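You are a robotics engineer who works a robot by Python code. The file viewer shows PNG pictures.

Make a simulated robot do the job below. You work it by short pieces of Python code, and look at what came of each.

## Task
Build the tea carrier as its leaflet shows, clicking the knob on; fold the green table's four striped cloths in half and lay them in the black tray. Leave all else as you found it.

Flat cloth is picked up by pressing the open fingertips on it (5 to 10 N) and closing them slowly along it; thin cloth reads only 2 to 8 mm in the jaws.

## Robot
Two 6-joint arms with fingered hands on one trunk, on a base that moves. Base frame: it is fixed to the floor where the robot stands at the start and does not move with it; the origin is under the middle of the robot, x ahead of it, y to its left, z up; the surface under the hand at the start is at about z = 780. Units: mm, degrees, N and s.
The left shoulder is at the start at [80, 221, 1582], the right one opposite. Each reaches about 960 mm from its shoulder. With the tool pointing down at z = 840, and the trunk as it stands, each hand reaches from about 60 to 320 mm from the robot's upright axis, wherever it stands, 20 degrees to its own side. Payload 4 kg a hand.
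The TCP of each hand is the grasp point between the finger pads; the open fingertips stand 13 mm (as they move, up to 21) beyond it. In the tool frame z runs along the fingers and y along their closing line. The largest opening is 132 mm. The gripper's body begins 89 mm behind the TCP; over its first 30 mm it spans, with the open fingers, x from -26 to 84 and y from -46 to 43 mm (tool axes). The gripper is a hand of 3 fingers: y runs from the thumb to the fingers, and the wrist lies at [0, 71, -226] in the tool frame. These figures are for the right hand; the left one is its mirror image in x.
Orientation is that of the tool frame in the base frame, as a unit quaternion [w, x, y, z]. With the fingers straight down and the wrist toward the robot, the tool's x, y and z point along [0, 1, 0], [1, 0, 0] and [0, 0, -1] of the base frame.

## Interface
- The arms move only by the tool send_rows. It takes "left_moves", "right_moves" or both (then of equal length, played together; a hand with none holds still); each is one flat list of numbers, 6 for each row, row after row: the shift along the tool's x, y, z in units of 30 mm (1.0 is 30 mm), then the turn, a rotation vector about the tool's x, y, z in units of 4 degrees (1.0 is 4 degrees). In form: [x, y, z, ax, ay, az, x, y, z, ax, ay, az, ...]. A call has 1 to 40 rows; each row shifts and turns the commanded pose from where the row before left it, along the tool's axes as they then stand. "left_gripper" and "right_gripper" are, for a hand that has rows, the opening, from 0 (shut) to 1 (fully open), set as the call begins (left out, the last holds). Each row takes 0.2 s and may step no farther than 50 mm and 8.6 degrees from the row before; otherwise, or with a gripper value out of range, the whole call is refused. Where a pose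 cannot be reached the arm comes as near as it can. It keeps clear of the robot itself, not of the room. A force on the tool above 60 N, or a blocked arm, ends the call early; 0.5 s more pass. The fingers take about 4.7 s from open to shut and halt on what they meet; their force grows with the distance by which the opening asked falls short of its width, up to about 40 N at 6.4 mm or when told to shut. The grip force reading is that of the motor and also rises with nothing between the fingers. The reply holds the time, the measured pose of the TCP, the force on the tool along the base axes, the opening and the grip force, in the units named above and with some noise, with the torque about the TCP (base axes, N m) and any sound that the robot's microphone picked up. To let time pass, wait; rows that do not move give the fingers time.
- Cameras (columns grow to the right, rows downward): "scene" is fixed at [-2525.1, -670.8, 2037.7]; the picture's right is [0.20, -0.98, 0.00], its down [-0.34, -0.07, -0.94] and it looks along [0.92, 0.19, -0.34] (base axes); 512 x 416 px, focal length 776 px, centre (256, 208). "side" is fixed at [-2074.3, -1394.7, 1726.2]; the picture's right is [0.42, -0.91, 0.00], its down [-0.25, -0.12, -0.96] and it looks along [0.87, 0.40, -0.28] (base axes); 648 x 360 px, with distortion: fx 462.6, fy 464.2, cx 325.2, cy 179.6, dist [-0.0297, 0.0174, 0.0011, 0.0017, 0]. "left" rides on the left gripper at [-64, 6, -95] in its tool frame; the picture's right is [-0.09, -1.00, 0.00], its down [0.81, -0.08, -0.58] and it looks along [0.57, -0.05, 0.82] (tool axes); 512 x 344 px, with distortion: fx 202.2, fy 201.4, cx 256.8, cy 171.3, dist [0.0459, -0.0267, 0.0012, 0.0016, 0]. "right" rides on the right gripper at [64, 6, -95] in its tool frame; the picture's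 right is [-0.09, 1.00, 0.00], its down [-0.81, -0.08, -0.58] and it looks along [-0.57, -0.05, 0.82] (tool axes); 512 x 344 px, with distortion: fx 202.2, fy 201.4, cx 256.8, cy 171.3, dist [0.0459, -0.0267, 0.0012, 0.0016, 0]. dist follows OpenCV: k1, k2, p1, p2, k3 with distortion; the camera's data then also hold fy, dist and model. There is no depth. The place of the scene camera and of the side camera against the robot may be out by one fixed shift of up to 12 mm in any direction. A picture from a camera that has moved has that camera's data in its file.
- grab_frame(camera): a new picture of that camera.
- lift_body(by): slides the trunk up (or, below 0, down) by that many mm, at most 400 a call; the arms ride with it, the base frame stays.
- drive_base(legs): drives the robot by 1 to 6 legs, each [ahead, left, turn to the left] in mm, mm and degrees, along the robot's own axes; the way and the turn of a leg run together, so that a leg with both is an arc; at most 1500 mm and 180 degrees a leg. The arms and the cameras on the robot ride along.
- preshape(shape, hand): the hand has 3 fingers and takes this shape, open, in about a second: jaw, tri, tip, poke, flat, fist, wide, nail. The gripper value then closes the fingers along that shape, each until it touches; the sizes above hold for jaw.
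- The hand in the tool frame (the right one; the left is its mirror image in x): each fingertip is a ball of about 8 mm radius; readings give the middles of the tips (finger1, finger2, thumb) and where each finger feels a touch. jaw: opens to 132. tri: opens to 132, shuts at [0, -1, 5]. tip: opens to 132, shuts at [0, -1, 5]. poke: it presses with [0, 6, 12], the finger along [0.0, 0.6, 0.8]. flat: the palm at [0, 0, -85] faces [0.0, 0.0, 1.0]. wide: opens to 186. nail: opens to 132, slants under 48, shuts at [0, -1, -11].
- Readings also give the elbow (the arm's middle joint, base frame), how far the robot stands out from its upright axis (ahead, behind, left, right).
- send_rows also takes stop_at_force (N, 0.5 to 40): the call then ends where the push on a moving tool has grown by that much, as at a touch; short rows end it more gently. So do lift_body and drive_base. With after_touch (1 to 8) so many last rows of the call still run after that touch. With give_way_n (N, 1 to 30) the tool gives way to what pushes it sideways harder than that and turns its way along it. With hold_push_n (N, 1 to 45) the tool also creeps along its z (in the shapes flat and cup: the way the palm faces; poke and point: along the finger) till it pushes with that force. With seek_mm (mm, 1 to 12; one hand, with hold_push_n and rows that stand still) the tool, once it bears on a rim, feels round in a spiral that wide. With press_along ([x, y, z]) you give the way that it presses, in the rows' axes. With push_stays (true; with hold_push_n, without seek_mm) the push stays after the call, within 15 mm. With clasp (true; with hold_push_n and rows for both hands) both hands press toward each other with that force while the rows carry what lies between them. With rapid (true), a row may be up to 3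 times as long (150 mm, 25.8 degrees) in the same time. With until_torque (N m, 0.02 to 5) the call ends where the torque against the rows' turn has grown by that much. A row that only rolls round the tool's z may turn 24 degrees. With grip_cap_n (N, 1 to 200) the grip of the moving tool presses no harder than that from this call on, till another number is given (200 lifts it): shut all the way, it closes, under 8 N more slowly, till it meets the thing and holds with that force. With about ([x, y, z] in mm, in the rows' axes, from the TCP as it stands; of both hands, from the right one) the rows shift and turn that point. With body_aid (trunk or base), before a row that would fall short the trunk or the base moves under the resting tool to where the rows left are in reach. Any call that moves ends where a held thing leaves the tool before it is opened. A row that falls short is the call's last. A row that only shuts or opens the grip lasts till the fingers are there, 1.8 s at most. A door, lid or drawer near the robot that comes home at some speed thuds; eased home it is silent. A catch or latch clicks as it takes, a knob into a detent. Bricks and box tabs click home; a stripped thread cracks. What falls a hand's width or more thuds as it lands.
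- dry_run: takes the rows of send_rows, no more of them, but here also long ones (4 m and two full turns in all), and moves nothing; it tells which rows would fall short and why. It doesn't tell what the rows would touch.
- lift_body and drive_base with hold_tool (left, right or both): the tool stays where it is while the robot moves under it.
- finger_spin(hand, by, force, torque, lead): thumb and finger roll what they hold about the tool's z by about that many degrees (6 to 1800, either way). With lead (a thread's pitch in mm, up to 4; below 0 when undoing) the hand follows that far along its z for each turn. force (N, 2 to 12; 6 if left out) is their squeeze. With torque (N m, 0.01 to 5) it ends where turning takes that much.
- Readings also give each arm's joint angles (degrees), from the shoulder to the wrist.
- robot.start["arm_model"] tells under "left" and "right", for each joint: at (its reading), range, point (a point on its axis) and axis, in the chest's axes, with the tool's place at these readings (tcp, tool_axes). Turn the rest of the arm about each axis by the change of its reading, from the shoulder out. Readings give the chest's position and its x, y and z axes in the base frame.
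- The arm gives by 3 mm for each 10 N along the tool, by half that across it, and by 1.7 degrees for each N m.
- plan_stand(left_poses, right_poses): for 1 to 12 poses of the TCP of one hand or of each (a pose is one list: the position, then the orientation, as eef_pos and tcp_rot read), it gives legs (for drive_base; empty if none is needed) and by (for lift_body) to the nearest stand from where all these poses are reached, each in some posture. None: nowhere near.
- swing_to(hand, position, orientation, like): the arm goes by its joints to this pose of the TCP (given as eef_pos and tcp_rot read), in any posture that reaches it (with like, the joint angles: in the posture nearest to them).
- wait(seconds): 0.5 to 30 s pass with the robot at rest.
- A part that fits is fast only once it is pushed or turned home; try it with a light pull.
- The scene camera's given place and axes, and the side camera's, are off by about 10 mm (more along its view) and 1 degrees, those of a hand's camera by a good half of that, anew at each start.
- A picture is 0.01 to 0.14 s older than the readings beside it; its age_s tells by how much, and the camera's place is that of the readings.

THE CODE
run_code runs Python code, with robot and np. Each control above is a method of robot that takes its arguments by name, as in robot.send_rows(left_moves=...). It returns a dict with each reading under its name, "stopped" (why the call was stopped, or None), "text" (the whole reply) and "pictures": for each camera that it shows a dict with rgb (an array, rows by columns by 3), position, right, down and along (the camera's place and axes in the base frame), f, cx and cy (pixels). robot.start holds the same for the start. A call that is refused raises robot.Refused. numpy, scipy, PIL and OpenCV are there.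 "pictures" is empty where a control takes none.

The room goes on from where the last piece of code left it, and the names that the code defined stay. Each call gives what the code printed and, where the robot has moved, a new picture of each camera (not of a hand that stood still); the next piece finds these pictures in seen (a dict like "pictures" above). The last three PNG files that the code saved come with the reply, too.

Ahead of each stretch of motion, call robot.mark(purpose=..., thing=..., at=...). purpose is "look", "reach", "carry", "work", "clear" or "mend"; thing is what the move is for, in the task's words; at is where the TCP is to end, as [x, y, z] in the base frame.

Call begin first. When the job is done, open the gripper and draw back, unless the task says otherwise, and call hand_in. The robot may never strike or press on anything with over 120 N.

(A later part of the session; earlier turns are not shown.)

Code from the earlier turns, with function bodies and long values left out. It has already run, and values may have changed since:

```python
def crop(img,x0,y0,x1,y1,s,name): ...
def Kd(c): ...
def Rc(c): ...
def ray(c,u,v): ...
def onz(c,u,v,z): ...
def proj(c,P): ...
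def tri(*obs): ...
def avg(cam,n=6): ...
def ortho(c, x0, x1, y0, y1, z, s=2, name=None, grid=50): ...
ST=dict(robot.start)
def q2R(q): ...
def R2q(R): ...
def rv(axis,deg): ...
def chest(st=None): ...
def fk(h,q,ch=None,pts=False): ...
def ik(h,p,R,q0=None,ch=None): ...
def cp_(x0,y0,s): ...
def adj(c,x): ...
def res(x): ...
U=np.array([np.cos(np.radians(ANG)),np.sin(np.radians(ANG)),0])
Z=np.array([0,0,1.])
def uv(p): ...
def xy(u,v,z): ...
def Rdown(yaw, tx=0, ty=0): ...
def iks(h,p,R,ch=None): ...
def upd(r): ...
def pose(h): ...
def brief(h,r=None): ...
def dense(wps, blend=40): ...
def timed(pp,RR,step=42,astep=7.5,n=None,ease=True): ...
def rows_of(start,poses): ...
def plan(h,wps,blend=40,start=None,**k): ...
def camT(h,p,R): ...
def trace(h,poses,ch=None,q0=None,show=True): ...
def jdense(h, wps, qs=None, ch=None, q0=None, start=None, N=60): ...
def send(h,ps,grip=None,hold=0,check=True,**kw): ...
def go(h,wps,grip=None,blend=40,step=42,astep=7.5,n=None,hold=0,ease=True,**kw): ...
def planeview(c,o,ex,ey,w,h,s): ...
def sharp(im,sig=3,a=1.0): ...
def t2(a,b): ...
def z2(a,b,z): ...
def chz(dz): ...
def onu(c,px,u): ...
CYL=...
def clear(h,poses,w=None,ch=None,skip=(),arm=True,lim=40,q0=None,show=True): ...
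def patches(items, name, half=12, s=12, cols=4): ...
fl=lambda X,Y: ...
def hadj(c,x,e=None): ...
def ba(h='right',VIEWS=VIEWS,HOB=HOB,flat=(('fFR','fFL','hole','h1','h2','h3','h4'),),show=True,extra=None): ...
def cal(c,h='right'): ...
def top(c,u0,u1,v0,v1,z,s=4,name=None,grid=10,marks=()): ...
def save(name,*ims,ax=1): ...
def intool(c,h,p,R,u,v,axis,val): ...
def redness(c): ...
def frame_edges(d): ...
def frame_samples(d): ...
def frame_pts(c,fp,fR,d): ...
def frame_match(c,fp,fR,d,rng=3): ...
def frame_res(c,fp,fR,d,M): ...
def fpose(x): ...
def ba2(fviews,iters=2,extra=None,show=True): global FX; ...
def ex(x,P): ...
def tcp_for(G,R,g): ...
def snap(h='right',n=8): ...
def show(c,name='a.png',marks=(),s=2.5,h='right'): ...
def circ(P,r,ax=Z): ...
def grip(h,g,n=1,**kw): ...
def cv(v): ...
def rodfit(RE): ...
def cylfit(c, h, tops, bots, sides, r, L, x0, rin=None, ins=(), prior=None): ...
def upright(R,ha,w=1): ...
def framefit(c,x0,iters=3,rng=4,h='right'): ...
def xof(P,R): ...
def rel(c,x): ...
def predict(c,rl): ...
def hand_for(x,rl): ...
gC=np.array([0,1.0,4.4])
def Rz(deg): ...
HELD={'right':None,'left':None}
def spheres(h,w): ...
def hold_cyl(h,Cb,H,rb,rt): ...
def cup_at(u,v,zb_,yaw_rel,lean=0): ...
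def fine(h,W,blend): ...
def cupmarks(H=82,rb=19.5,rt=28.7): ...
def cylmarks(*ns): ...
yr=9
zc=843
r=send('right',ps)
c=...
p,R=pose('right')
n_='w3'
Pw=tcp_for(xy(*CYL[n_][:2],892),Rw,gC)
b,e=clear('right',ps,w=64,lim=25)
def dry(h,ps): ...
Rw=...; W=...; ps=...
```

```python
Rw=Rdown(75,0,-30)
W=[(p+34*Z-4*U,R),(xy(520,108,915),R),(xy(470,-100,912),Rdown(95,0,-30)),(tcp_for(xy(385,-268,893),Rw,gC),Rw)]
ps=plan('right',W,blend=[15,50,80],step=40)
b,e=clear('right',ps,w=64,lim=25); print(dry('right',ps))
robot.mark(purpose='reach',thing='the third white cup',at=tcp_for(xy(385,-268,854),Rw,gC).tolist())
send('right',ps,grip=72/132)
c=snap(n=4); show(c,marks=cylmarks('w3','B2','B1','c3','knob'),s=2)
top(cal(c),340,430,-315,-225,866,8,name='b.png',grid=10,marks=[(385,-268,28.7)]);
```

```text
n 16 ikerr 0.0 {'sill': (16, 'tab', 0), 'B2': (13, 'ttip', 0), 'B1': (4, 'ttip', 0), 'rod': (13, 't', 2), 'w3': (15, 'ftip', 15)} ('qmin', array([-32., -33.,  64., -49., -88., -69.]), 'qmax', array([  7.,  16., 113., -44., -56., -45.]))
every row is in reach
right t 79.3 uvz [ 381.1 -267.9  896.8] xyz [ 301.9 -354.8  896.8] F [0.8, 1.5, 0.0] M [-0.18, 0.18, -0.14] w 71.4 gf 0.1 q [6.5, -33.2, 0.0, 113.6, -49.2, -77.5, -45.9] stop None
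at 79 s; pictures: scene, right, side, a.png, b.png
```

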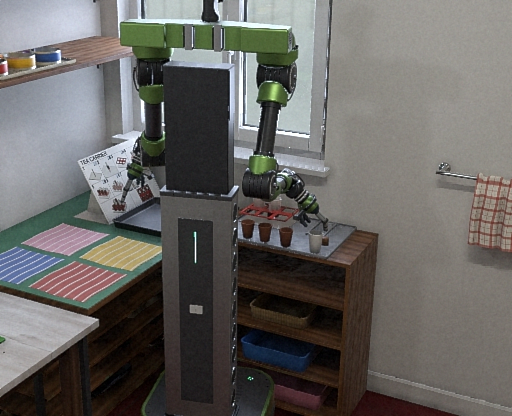

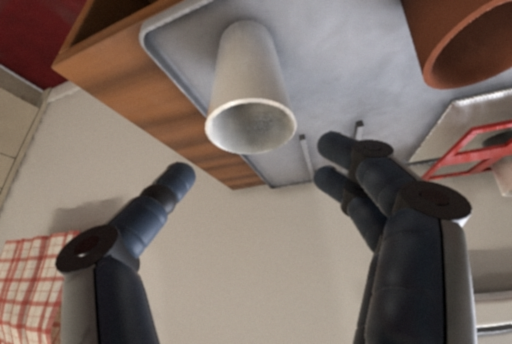

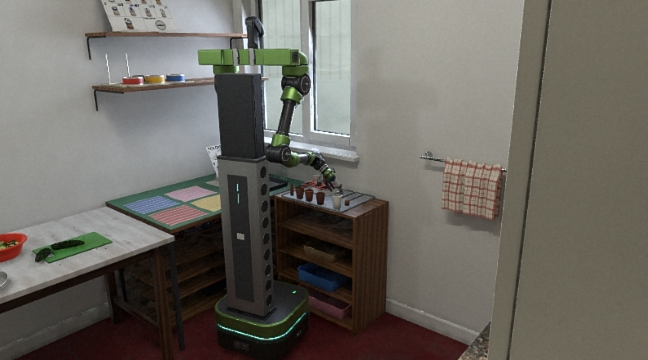

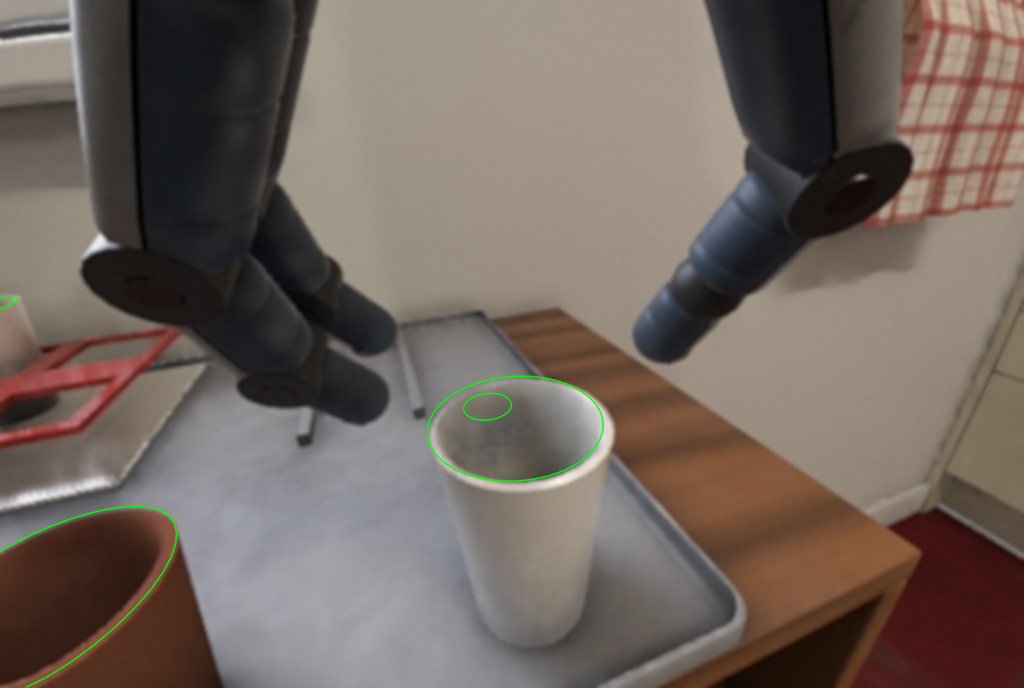

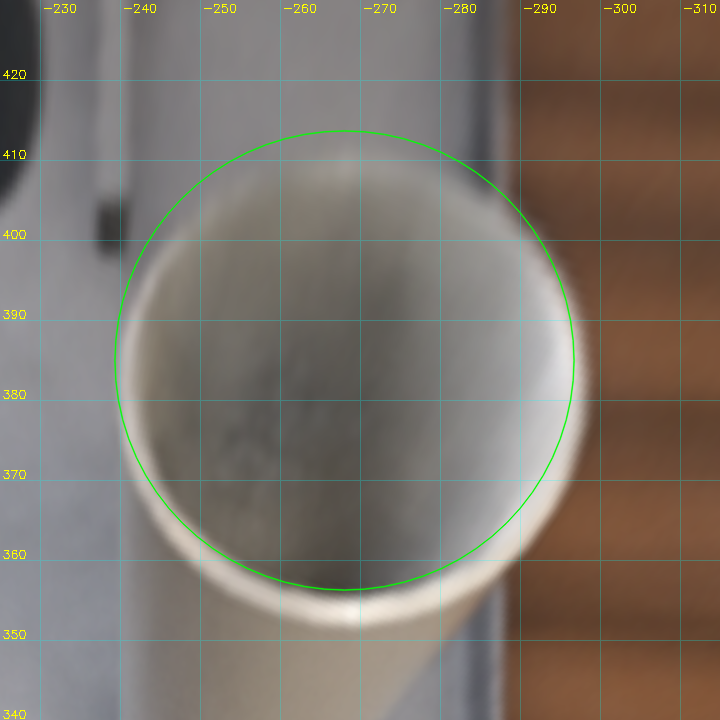

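```python
ps=plan('right',[(tcp_for(xy(381.7,-269,854),Rw,gC),Rw)],step=16); clear('right',ps,skip=('w3',),lim=25)
send('right',ps)
grip('right',0,2,grip_cap_n=10)
del CYL['w3']
cb,Rp=hold_cyl('right',xy(381.7,-269,784),82,19.5,28.7)
c=snap(n=4); show(c,marks=cupmarks(),s=1.6)
for yr in (55,60,66):
    zc=843
    W=[cup_at(384,-267,zc+8,0),cup_at(520,-170,zc+3,yr*.5),cup_at(645,-43,zc,yr,2),cup_at(646,-41,828,yr,2)]
    print(yr,clear('right',fine('right',W,[30,60,8])[::2],show=False,lim=25,skip=('shelf','frame')),dry('right',plan('right',W,[30,60,8])))
    W=[cup_at(u,-40.5,z,yr,l) for u,z,l in [(646,828,2),(648.3,810,0),(648.6,789,0)]]
    print('    ',end='');clear('right',W,w=64,lim=25,skip=('frame','shelf'))
```

```text
n 3 ikerr 0.0 {} ('qmin', array([  7., -32., 105., -50., -76., -45.]), 'qmax', array([  7., -31., 110., -50., -74., -42.]))
right t 80.3 uvz [ 379.2 -269.6  858. ] xyz [ 299.6 -356.   858. ] F [0.4, 1.4, 0.5] M [-0.13, 0.12, -0.11] w 71.4 gf 0.0 q [6.7, -31.4, 0.0, 105.8, -50.4, -74.0, -41.0] stop None
right t 82.1 uvz [ 379.2 -269.5  857.6] xyz [ 299.6 -355.9  857.6] F [0.4, 1.3, 0.5] M [-0.13, 0.12, -0.1] w 49.6 gf 10.2 q [6.7, -31.4, 0.0, 105.8, -50.4, -74.0, -41.1] stop None
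    ['right_touch: [[9.1, 27.4, 6.4], [-8.8, 27.8, 2.7], [-0.1, -25.9, 3.0]]']
   tips [[11.8, 32.3, 5.1], [-11.8, 34.1, 5.2], [-0.1, -33.5, 3.0]]
cup bottom [ 381.7 -269.   784. ] axis [-0. -0.]
55 ({'sill': (20, 't', 45), 'B2': (21, 'held', 47), 'rod': (24, 'f', 47)}, 2.9554131500616896e-12) every row is in reach
    n 3 ikerr 0.0 {'sill': (14, 'tab', 1), 'rod': (20, 'f', 0), 'B2': (3, 'ftip', 2)} ('qmin', array([ -5.,   3.,  74., -40., -50., -84.]), 'qmax', array([ -4.,   6.,  84., -38., -46., -80.]))
60 ({'sill': (17, 'body', 47), 'B2': (21, 'held', 47)}, 6.796629343177097e-12) every row is in reach
    n 3 ikerr 0.0 {'sill': (12, 'tab', 1), 'rod': (23, 'f', 0), 'B2': (6, 'ftip', 2), 'wall': (23, 'ttip', 1)} ('qmin', array([ -3.,   3.,  75., -36., -47., -91.]), 'qmax', array([ -3.,   6.,  84., -33., -42., -88.]))
66 ({'sill': (11, 'body', 49), 'B2': (22, 'held', 49)}, 1.3393200391377777e-11) every row is in reach
    n 3 ikerr 0.0 {'sill': (8, 'body', 1), 'B2': (10, 'ftip', 2), 'wall': (20, 'ttip', 2)} ('qmin', array([  -1.,    3.,   75.,  -29.,  -42., -101.]), 'qmax', array([ -1.,   6.,  84., -27., -38., -98.]))
at 82 s; pictures: scene, right, side, a.png
```

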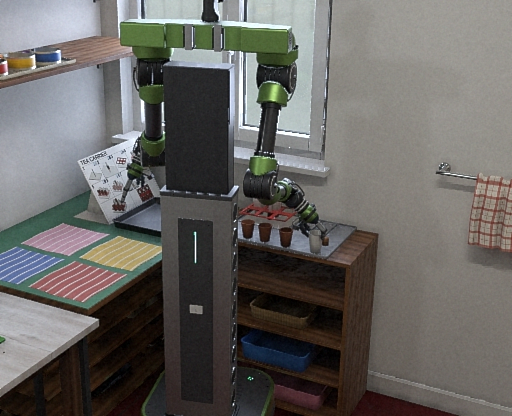

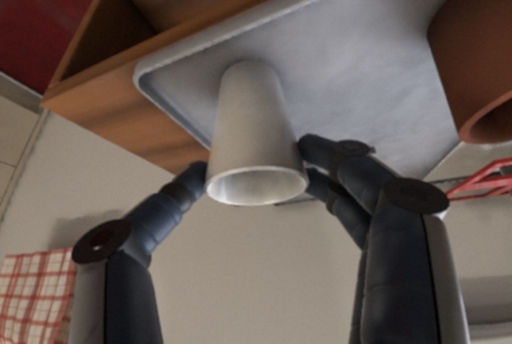

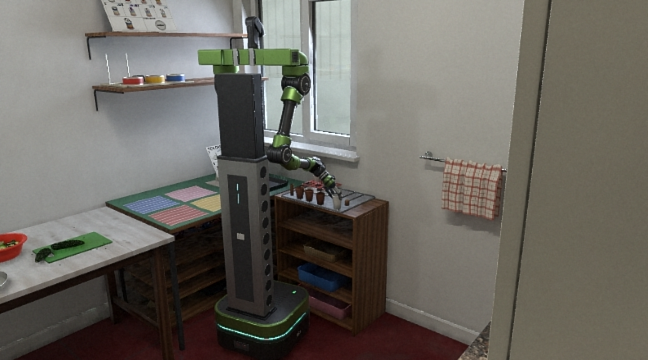

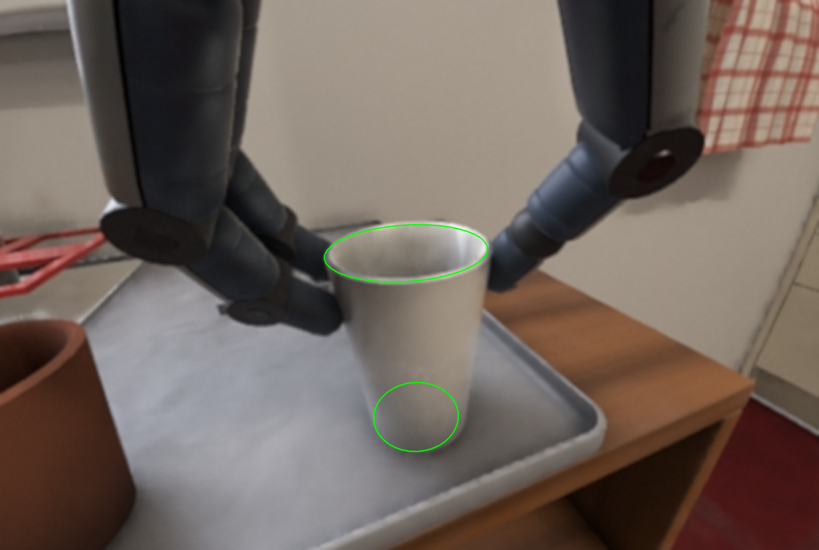

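```python
yr=58; zc=843
robot.mark(purpose='carry',thing='the third white cup, into the back right opening',at=cup_at(648.6,-40,789,yr)[0].tolist())
ps=plan('right',[cup_at(384,-267,zc+10,0),cup_at(520,-170,zc+4,yr*.5),cup_at(645,-43,zc,yr,2),cup_at(646,-40.5,828,yr,2)],blend=[30,60,8],step=32)
b,e=clear('right',ps,lim=25,skip=('shelf','frame')); assert min(x[0] for x in b.values())>8
r=send('right',ps)
c=snap(n=4); show(c,'b.png',marks=cupmarks(),s=1.5)
if r['stopped'] is None and np.linalg.norm(ST['right_contact_force'])<4:
    go('right',[cup_at(648.3,-40,808,yr),cup_at(648.5,-40,788,yr)],blend=5,step=6,ease=False,stop_at_force=3.5)
    c=snap(n=4); show(c,marks=cupmarks(),s=2)
```

```text
n 15 ikerr 0.0 {'sill': (19, 'body', 14), 'B2': (21, 'held', 14), 'rod': (25, 'f', 14)} ('qmin', array([ -4., -33.,  84., -50., -80., -89.]), 'qmax', array([  7.,   3., 117., -35., -48., -43.]))
right t 85.6 uvz [642.1 -42.3 899.8] xyz [ 611.1 -201.7  899.8] F [1.5, 0.3, -1.7] M [-0.02, 0.18, 0.03] w 49.3 gf 9.9 q [-4.4, 2.1, 0.0, 84.8, -36.3, -48.2, -87.5] stop None
    ['right_touch: [[9.1, 27.4, 5.4], [-9.7, 27.7, 2.3], [0.0, -26.6, 2.6]]']
cup bottom [645.6 -40.1 826.3] axis [-2.1  0.2]
right t 87.6 uvz [648.4 -42.2 863.4] xyz [ 617.2 -203.2  863.4] F [1.9, 1.3, 1.4] M [-0.16, 0.25, -0.04] w 49.3 gf 10.2 q [-3.9, 5.1, 0.0, 75.7, -37.9, -44.7, -84.1] stop None
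    ['right_touch: [[8.3, 26.8, 6.3], [-9.2, 27.6, 2.9], [-0.5, -26.1, 2.9]]']
cup bottom [649.4 -39.9 789.8] axis [-0.   0.1]
at 88 s; pictures: scene, right, side, b.png, a.png
```

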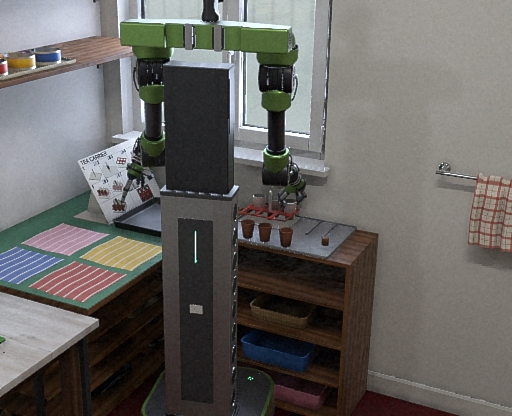

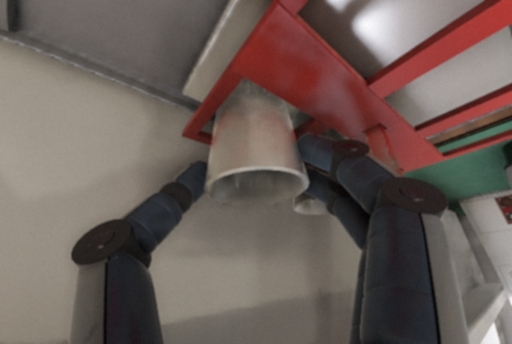

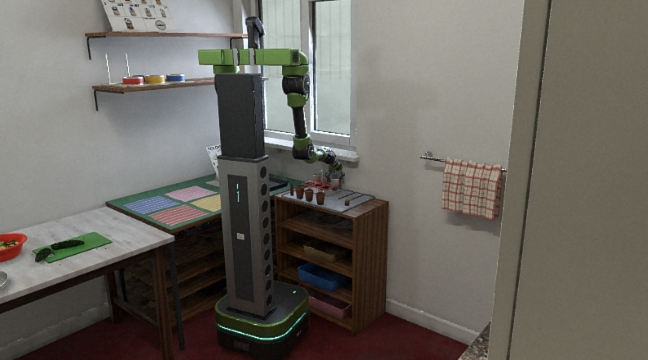

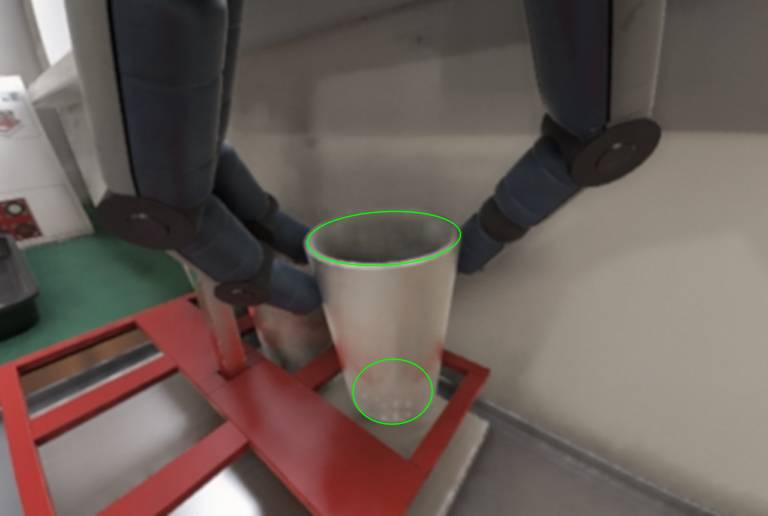

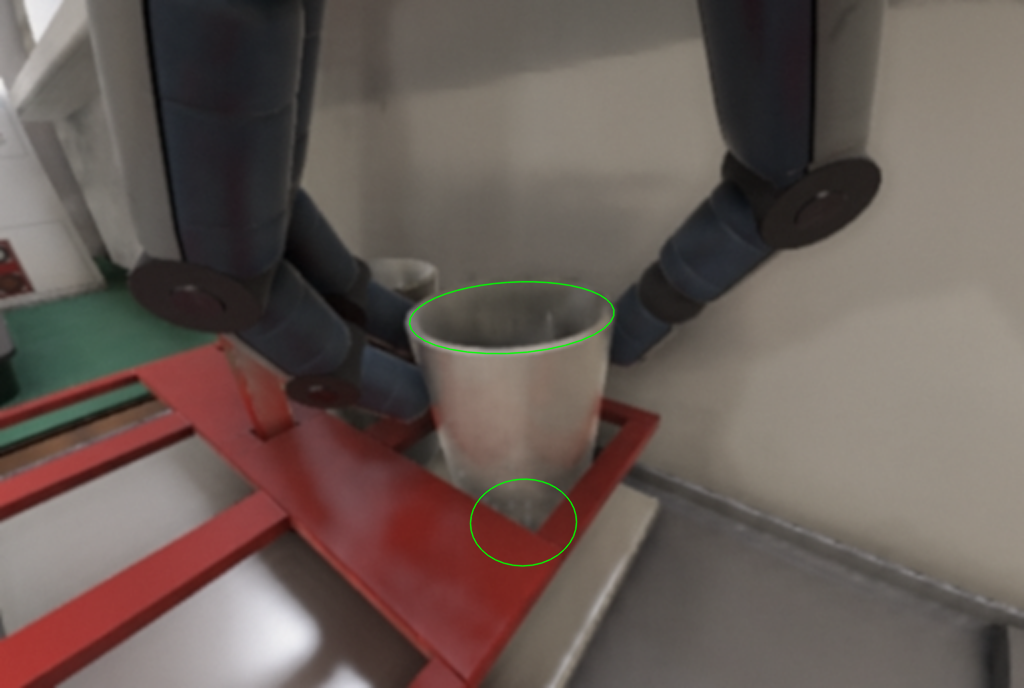

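```python
HELD['right']=None; CYL['B3']=(649.2,-40,29,871)
p,R=pose('right')
for th,ta in [(100,8),(110,8),(120,8),(135,8),(135,0),(145,5)]:
    Rt=Rdown(th,0,-ta); print(th,ta)
    for n,v in (('c3',33),('c2',-40),('c1',106)):
        b,e=clear('right',[(tcp_for(xy(*CYL[n][:2],z),Rt,gC),Rt) for z in (905,842)],w=72,lim=20,skip=(n,),show=False)
        if n!='c3': CYL['F2']=(560.5,33,29,858)
        b2,e2=clear('right',[(tcp_for(xy(560.5,v,z),Rt,gC),Rt) for z in (905,847)],w=64,lim=20,show=False); CYL.pop('F2',None)
        print('   ',n,round(e),{k:x[:2] for k,x in b.items()},'|',round(e2),{k:x[:2] for k,x in b2.items()},dry('right',[(tcp_for(xy(500,-60,910),Rt,gC),Rt),(tcp_for(xy(*CYL[n][:2],905),Rt,gC),Rt),(tcp_for(xy(*CYL[n][:2],842),Rt,gC),Rt)])[:90])
```

```text
100 8
    c3 0 {'c2': (10, 'f')} | 0 {'frame': (7, 'ftip')} every row is in reach
    c2 0 {'c1': (-7, 'f'), 'c3': (15, 't')} | 0 {'frame': (7, 'ftip'), 'F2': (-8, 'f')} every row is in reach
    c1 0 {'c2': (-4, 't'), 'tube': (17, 'f')} | 0 {'frame': (7, 'ftip'), 'F2': (-5, 't')} every row is in reach
110 8
    c3 0 {'c2': (12, 'f')} | 0 {'frame': (7, 'ftip')} every row is in reach
    c2 0 {'c1': (-7, 'f'), 'c3': (19, 't')} | 0 {'frame': (7, 'ftip'), 'F2': (-8, 'f')} every row is in reach
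    c1 0 {'c2': (-1, 't')} | 0 {'frame': (7, 'ftip'), 'rod': (17, 'tPIP'), 'F2': (-2, 't')} every row is in reach
120 8
    c3 0 {'c2': (17, 'f')} | 0 {'frame': (7, 'ftip')} every row is in reach
    c2 0 {'c1': (-2, 'f')} | 0 {'frame': (7, 'ftip'), 'F2': (-5, 'f')} every row is in reach
    c1 0 {'c2': (5, 't')} | 0 {'frame': (7, 'ftip'), 'rod': (12, 'tPIP'), 'F2': (3, 't')} every row is in reach
135 8
    c3 0 {} | 0 {'rod': (17, 'ttip'), 'frame': (7, 'ftip')} every row is in reach
    c2 0 {'c1': (7, 'ftip')} | 0 {'frame': (7, 'ftip'), 'F2': (4, 'ftip')} every row is in reach
    c1 0 {'c2': (17, 't')} | 0 {'frame': (7, 'ftip'), 'rod': (11, 'tPIP'), 'F2': (13, 't')} every row is in reach
135 0
    c3 0 {} | 0 {'rod': (14, 't'), 'frame': (9, 'ftip')} every row is in reach
    c2 0 {'c1': (6, 'f')} | 0 {'frame': (9, 'ftip'), 'F2': (3, 'f')} every row is in reach
    c1 0 {'c2': (18, 't')} | 0 {'frame': (9, 'ftip'), 'rod': (14, 'tPIP'), 'F2': (15, 't')} every row is in reach
145 5
    c3 0 {} | 0 {'rod': (10, 'ttip'), 'frame': (8, 'ftip')} every row is in reach
    c2 0 {'c1': (14, 'ftip')} | 0 {'frame': (8, 'ftip'), 'F2': (10, 'ftip')} every row is in reach
    c1 0 {} | 0 {'frame': (8, 'ftip'), 'rod': (18, 'tPIP')} every row is in reach
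at 88 s; pictures: scene, side
```

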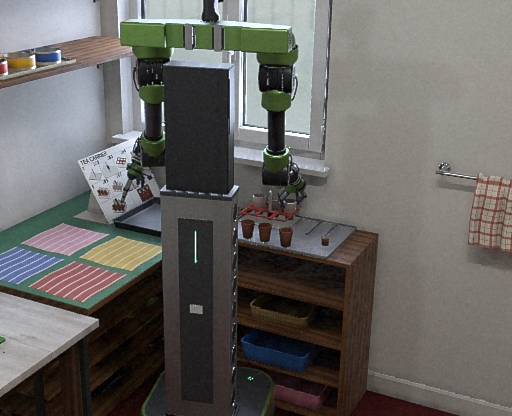

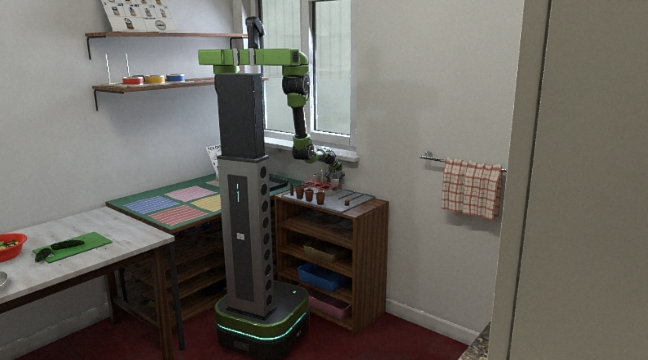

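```python
Rw=Rdown(123,0,-6)
W=[(p+34*Z-4*U,R),(xy(540,-95,905),Rdown(128,0,-22)),(tcp_for(xy(381.5,-140.5,882),Rw,gC),Rw)]
ps=plan('right',W,blend=[15,50],step=40)
b,e=clear('right',ps,w=66,lim=25); d_=dry('right',ps); print(d_)
assert e<1 and min(x[0] for x in b.values())>2 and 'short' not in d_
robot.mark(purpose='clear',thing='the third white cup',at=W[0][0].tolist())
grip('right',65/132,1)
ps=plan('right',W,blend=[15,50],step=40)
robot.mark(purpose='reach',thing='the first brown cup',at=tcp_for(xy(381.5,-140.5,842),Rw,gC).tolist())
send('right',ps,grip=73/132)
c=snap(n=4); show(c,marks=cylmarks('c3','c2','B2','B1','B3','knob'),s=2)
```

```text
n 10 ikerr 0.0 {'sill': (15, 'tab', 0), 'rod': (21, 'f', 0), 'B2': (9, 'ftip', 0), 'B3': (5, 'ttip', 0), 'c3': (21, 'ftip', 8)} ('qmin', array([-12., -25.,  79., -40., -79., -92.]), 'qmax', array([ -4.,   5., 112., -34., -47., -87.]))
every row is in reach
right t 88.8 uvz [647.5 -42.5 862.2] xyz [ 616.2 -203.3  862.2] F [1.2, 0.5, 0.5] M [-0.04, 0.25, 0.02] w 63.6 gf 0.0 q [-3.9, 5.1, 0.0, 75.6, -37.9, -44.7, -84.0] stop None
   tips [[11.7, 39.7, 4.6], [-12.2, 40.6, 5.0], [0.5, -41.8, 4.0]]
right t 91.3 uvz [ 382.6 -143.1  886.1] xyz [ 334.6 -234.3  886.1] F [0.9, 0.5, -0.1] M [-0.08, 0.15, -0.02] w 71.4 gf 0.1 q [-12.5, -25.5, 0.0, 112.4, -40.1, -78.9, -88.8] stop None
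at 91 s; pictures: scene, right, side, a.png
```

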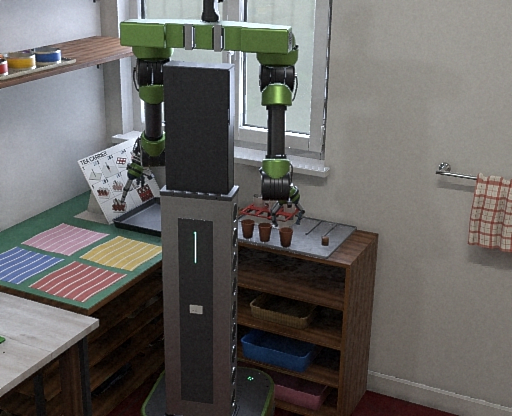

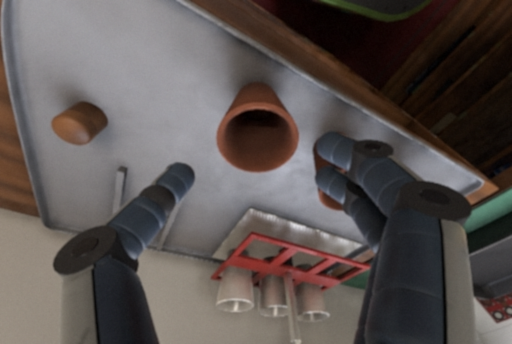

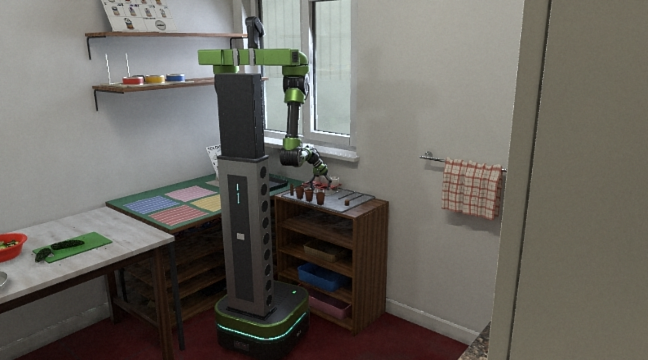

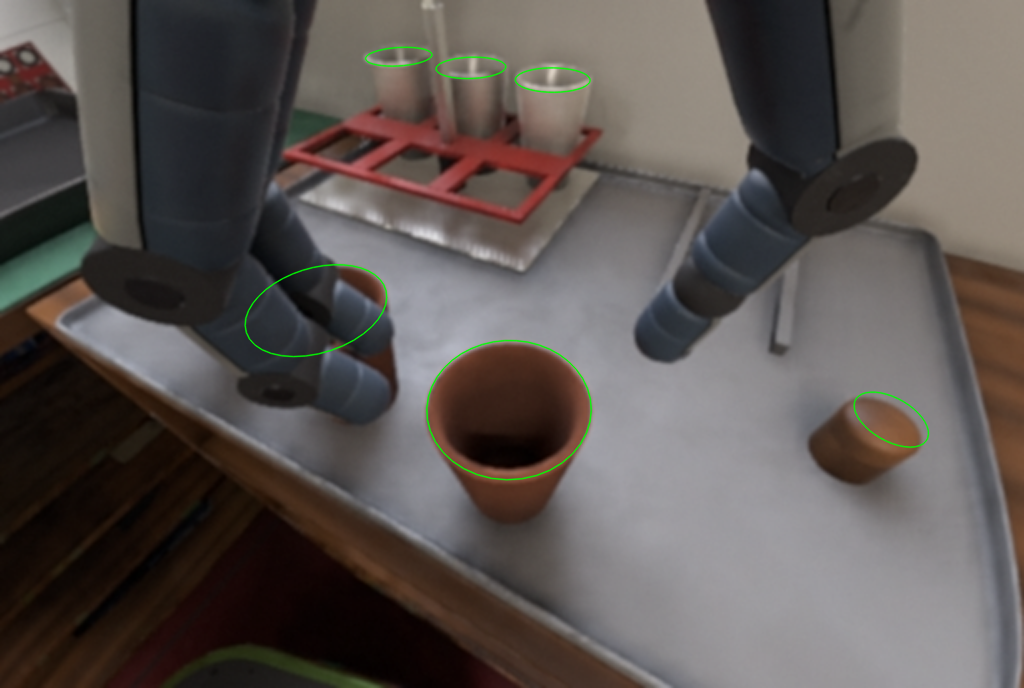

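```python
VK1=c
def pick_cup(n,Rw,zg=843):
    global cb,Rp
    u,v=CYL[n][:2]
    ps=plan('right',[(tcp_for(xy(u,v,zg),Rw,gC),Rw)],step=16); clear('right',ps,skip=(n,),lim=25)
    send('right',ps)
    grip('right',0,2,grip_cap_n=10)
    del CYL[n]
    cb,Rp=hold_cyl('right',xy(u,v,784),69,18,28.7)
    c=snap(n=4); show(c,marks=cupmarks(69,18),s=1.6)
def place_cup(v,yr,via,label):
    zc=843
    robot.mark(purpose='carry',thing=label,at=cup_at(560.5,v,789,yr)[0].tolist())
    ps=plan('right',via+[cup_at(560.3,v,zc,yr),cup_at(560.3,v,822,yr)],blend=[30]*len(via)+[10],step=32)
    b,e=clear('right',ps,lim=25,skip=('shelf','frame')); assert min(x[0] for x in b.values())>5
    r=send('right',ps)
    c=snap(n=4); show(c,'b.png',marks=cupmarks(69,18),s=1.5)
    if r['stopped'] is None and np.linalg.norm(ST['right_contact_force'])<4:
        go('right',[cup_at(560.3,v,788,yr)],step=6,ease=False,stop_at_force=3.5)
        c=snap(n=4); show(c,marks=cupmarks(69,18),s=1.6)
pick_cup('c3',Rw)
```

```text
n 3 ikerr 0.0 {'c2': (18, 'f', 2)} ('qmin', array([-12., -25., 105., -41., -77., -88.]), 'qmax', array([-12., -24., 109., -40., -74., -85.]))
right t 92.3 uvz [ 381.4 -141.9  847.4] xyz [ 333.7 -232.9  847.4] F [0.5, 1.1, 0.7] M [-0.14, 0.14, -0.02] w 71.4 gf 0.1 q [-12.9, -24.2, 0.0, 105.0, -41.0, -74.6, -84.4] stop None
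right t 94.0 uvz [ 381.5 -141.9  847.3] xyz [ 333.8 -232.9  847.3] F [0.5, 0.8, 0.5] M [-0.11, 0.11, -0.03] w 49.0 gf 10.2 q [-12.8, -24.2, 0.0, 105.0, -41.0, -74.5, -84.4] stop None
    ['right_touch: [[9.4, 26.8, 5.3], [-10.1, 27.0, 4.3], [0.9, -26.0, 3.0]]']
   tips [[12.1, 33.1, 5.2], [-11.6, 33.1, 5.5], [0.1, -32.4, 2.9]]
cup bottom [ 381.5 -140.5  784. ] axis [0. 0.]
at 94 s; pictures: scene, right, side, a.png
```

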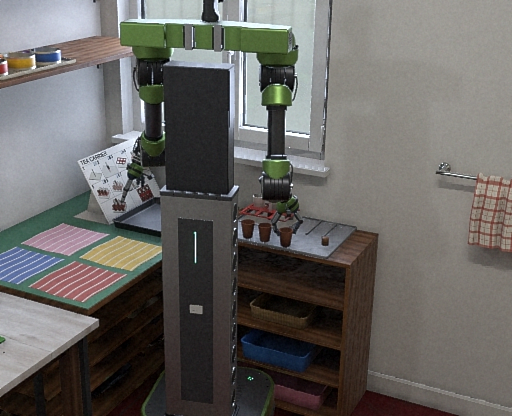

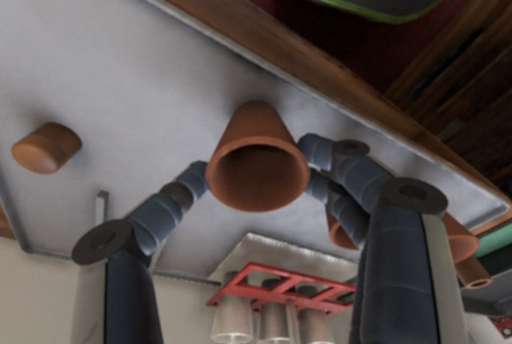

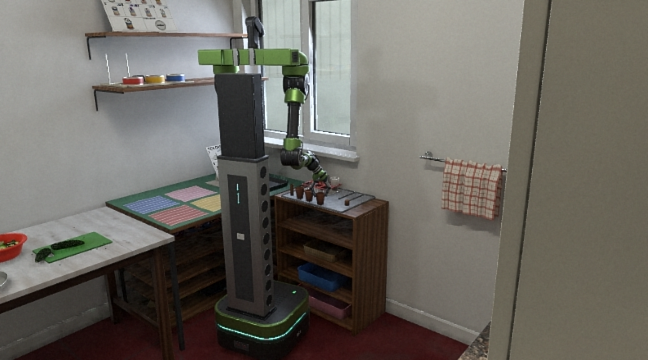

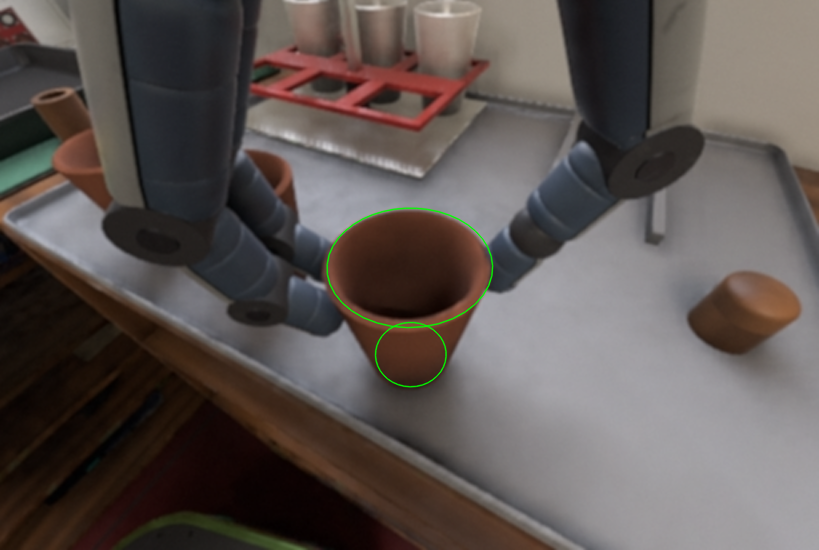

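```python
place_cup(32.8,-5,[cup_at(386,-139,852,0),cup_at(500,-20,848,-3)],'the first brown cup, into the front middle opening')
```

```text
n 12 ikerr 0.0 {'c2': (18, 'held', 4), 'rod': (9, 'held', 11)} ('qmin', array([-22., -25.,  73., -40., -92., -91.]), 'qmax', array([-12.,  14., 115., -40., -76., -78.]))
right t 97.0 uvz [559.   32.3 884.8] xyz [ 549.3 -108.7  884.8] F [0.6, 0.8, -0.7] M [-0.12, 0.12, -0.04] w 49.0 gf 10.2 q [-22.1, 13.2, 0.0, 74.0, -40.1, -88.8, -77.9] stop None
    ['right_touch: [[9.6, 27.3, 3.5], [-9.3, 26.7, 4.5], [0.7, -25.3, 1.7]]']
cup bottom [558.5  33.8 821.5] axis [ 0.6 -0.1]
right t 99.2 uvz [561.5  32.1 852.9] xyz [ 551.7 -109.5  852.9] F [0.5, 0.4, 0.7] M [-0.12, 0.13, -0.03] w 49.0 gf 10.4 q [-21.9, 14.4, 0.0, 66.8, -40.5, -83.9, -73.9] stop stopped in row 6 (right hand): the force on the tool changed by as much as was asked; the commanded pose now lies on the row's line, as far along as the tool got
    ['right_touch: [[10.3, 27.3, 4.4], [-10.3, 26.8, 4.9], [1.0, -26.5, 1.7]]']
cup bottom [561.5  33.8 789.6] axis [ 0.1 -0.2]
at 99 s; pictures: scene, right, side, b.png, a.png
```

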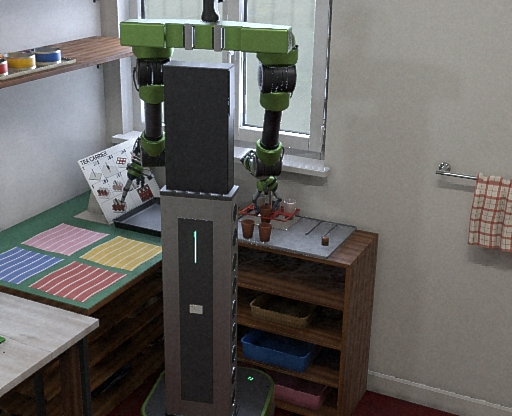

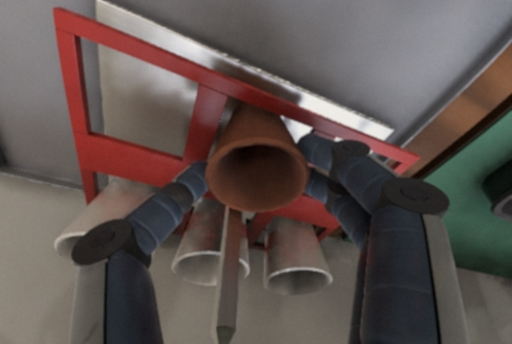

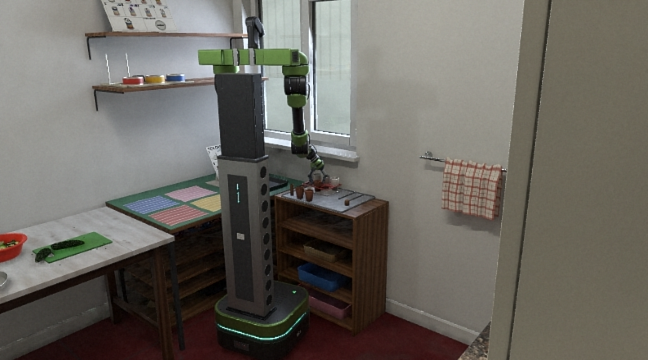

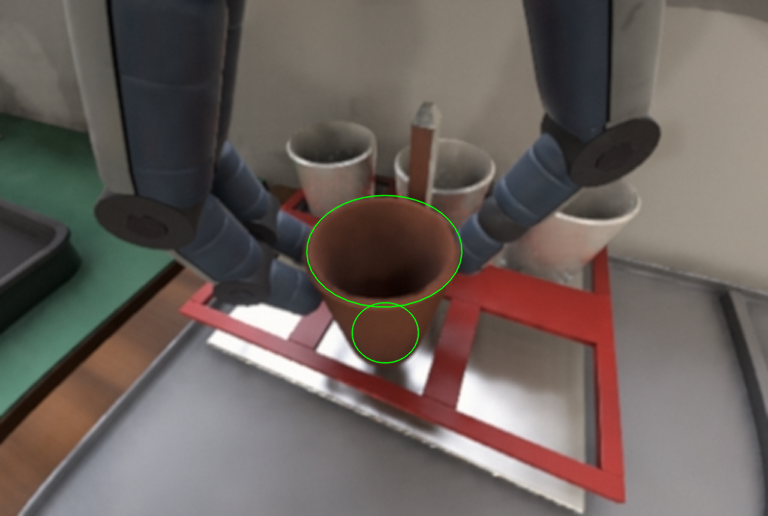

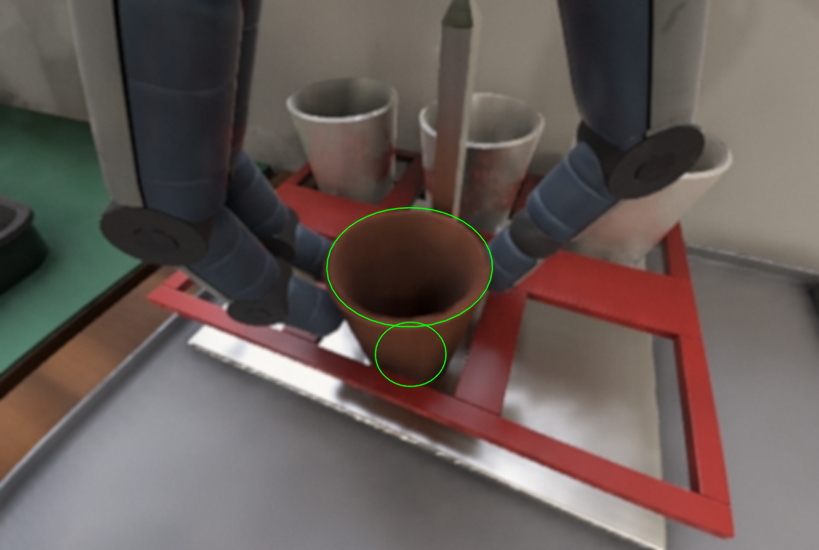

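```python
def next_cup(done,label_done,n,Rw,label,wrel=70,wnext=72,via=None,zpre=None):
    HELD['right']=None; p,R=pose('right'); B=uv(p+R@cb); CYL[done]=(B[0],B[1],29,858)
    W=[(p+34*Z-3*U,R)]+(via or [])+[(tcp_for(xy(*CYL[n][:2],zpre or 882),Rw,gC),Rw)]
    bl=[18]+[40]*len(via or [])
    ps=plan('right',W,blend=bl,step=40)
    b,e=clear('right',ps,w=wrel,lim=25); d_=dry('right',ps); print(d_)
    assert e<1 and min(x[0] for x in b.values())>2 and 'short' not in d_
    robot.mark(purpose='clear',thing=label_done,at=W[0][0].tolist())
    grip('right',wrel/132,1)
    ps=plan('right',W,blend=bl,step=40)
    robot.mark(purpose='reach',thing=label,at=tcp_for(xy(*CYL[n][:2],843),Rw,gC).tolist())
    send('right',ps,grip=None if abs(wnext-wrel)<3 else wnext/132)
    c=snap(n=4); show(c,marks=cylmarks(*[k for k in CYL if k!='rod']),s=2); return c
Rw=Rdown(142,0,-6)
c=next_cup('F2','the first brown cup','c2',Rw,'the second brown cup',wrel=72)
```

```text
n 7 ikerr 0.0 {'F2': (10, 'ftip', 0), 'c1': (21, 'ftip', 4), 'c2': (20, 'ftip', 5)} ('qmin', array([-28., -19.,  71., -40., -88., -93.]), 'qmax', array([-22.,  14., 108., -39., -78., -76.]))
every row is in reach
right t 100.4 uvz [560.9  31.4 852.4] xyz [ 550.9 -110.   852.4] F [0.4, 0.6, 1.1] M [-0.07, 0.11, -0.01] w 70.0 gf 0.0 q [-22.1, 14.4, 0.0, 66.7, -40.9, -84.0, -73.7] stop None
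   tips [[12.4, 43.3, 5.2], [-11.8, 44.3, 5.2], [0.3, -45.0, 4.4]]
right t 102.3 uvz [389.4 -45.9 886. ] xyz [ 365.5 -141.9  886. ] F [1.2, -0.3, 0.4] M [0.05, 0.22, 0.0] w 70.4 gf 0.0 q [-28.6, -19.6, 0.0, 108.3, -39.7, -78.4, -91.9] stop None
at 102 s; pictures: scene, right, side, a.png
```

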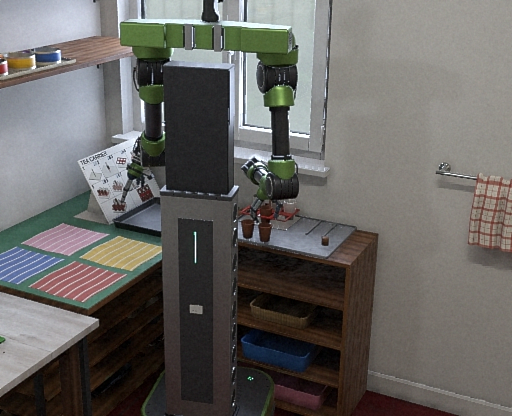

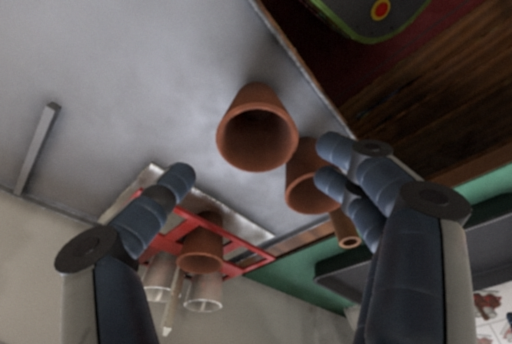

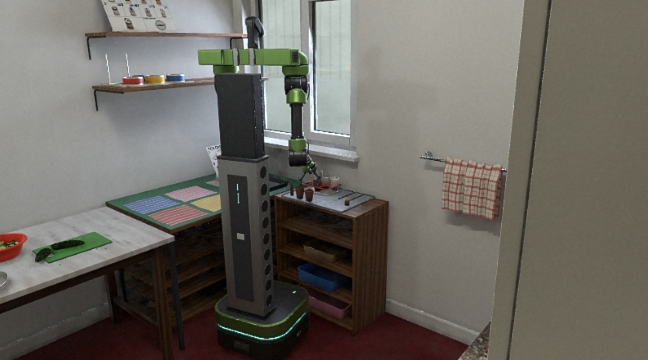

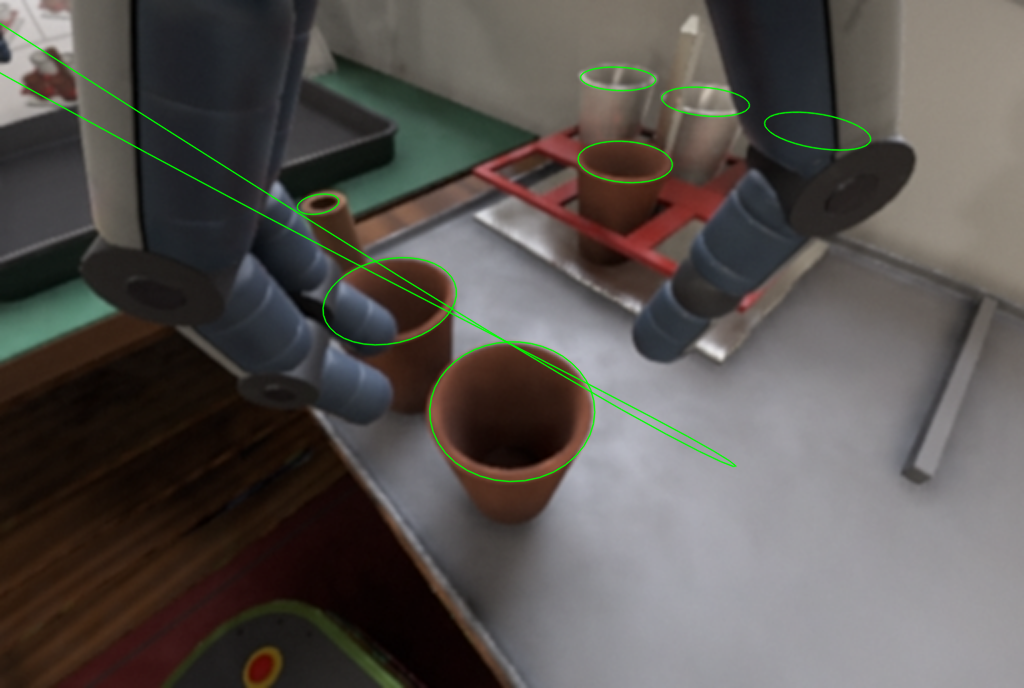

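```python
VT1=c; CYL['c2']=(388.5,-44.3,29,853)
pick_cup('c2',Rw)
assert 46<ST['right_grip_width']<53
place_cup(-40,2,[cup_at(394,-46,852,0)],'the second brown cup, into the front right opening')
```

```text
n 3 ikerr 0.0 {'c1': (12, 'ftip', 2)} ('qmin', array([-28., -19., 100., -40., -76., -91.]), 'qmax', array([-28., -18., 105., -40., -74., -89.]))
right t 103.4 uvz [388.5 -45.3 847.4] xyz [ 364.8 -141.1  847.4] F [1.0, 0.7, 1.0] M [-0.11, 0.21, -0.02] w 70.4 gf 0.0 q [-28.7, -18.2, 0.0, 100.9, -40.4, -74.2, -88.2] stop None
right t 105.2 uvz [388.4 -45.2 847.1] xyz [ 364.7 -141.   847.1] F [1.0, 0.6, 0.8] M [-0.09, 0.21, -0.01] w 48.6 gf 10.2 q [-28.7, -18.2, 0.0, 100.8, -40.4, -74.2, -88.1] stop None
    ['right_touch: [[9.2, 26.4, 3.2], [-11.2, 26.7, 4.2], [-1.3, -26.3, 2.9]]']
   tips [[11.6, 33.0, 5.4], [-12.7, 33.3, 5.4], [-0.2, -31.8, 1.9]]
cup bottom [388.5 -44.3 784. ] axis [-0. -0.]
n 9 ikerr 0.0 {'c1': (15, 'ftip', 0), 'F2': (21, 'held', 8)} ('qmin', array([ -28.,  -19.,   87.,  -40.,  -80., -110.]), 'qmax', array([-11.,   3., 110., -34., -68., -91.]))
right t 107.5 uvz [560.  -40.9 884.9] xyz [ 531.9 -179.8  884.9] F [0.7, 0.3, 0.0] M [-0.02, 0.15, 0.01] w 48.6 gf 9.7 q [-11.5, 2.3, 0.0, 87.7, -34.6, -68.1, -108.9] stop None
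    ['right_touch: [[8.8, 25.3, 4.2], [-11.0, 26.6, 4.0], [-1.8, -25.1, 3.0]]']
cup bottom [559.9 -39.6 821.8] axis [ 0.2 -0.3]
right t 109.5 uvz [560.3 -41.  852.2] xyz [ 532.2 -180.   852.2] F [-0.1, 0.7, 2.5] M [-0.07, 0.08, 0.01] w 48.3 gf 9.9 q [-11.8, 3.3, 0.0, 80.9, -36.6, -63.6, -105.0] stop None
    ['right_touch: [[9.5, 25.3, 3.8], [-11.0, 26.9, 4.9], [-1.0, -26.1, 3.8]]']
cup bottom [560.4 -40.3 789.1] axis [0.  0.1]
at 109 s; pictures: scene, right, side, b.png, a.png
```

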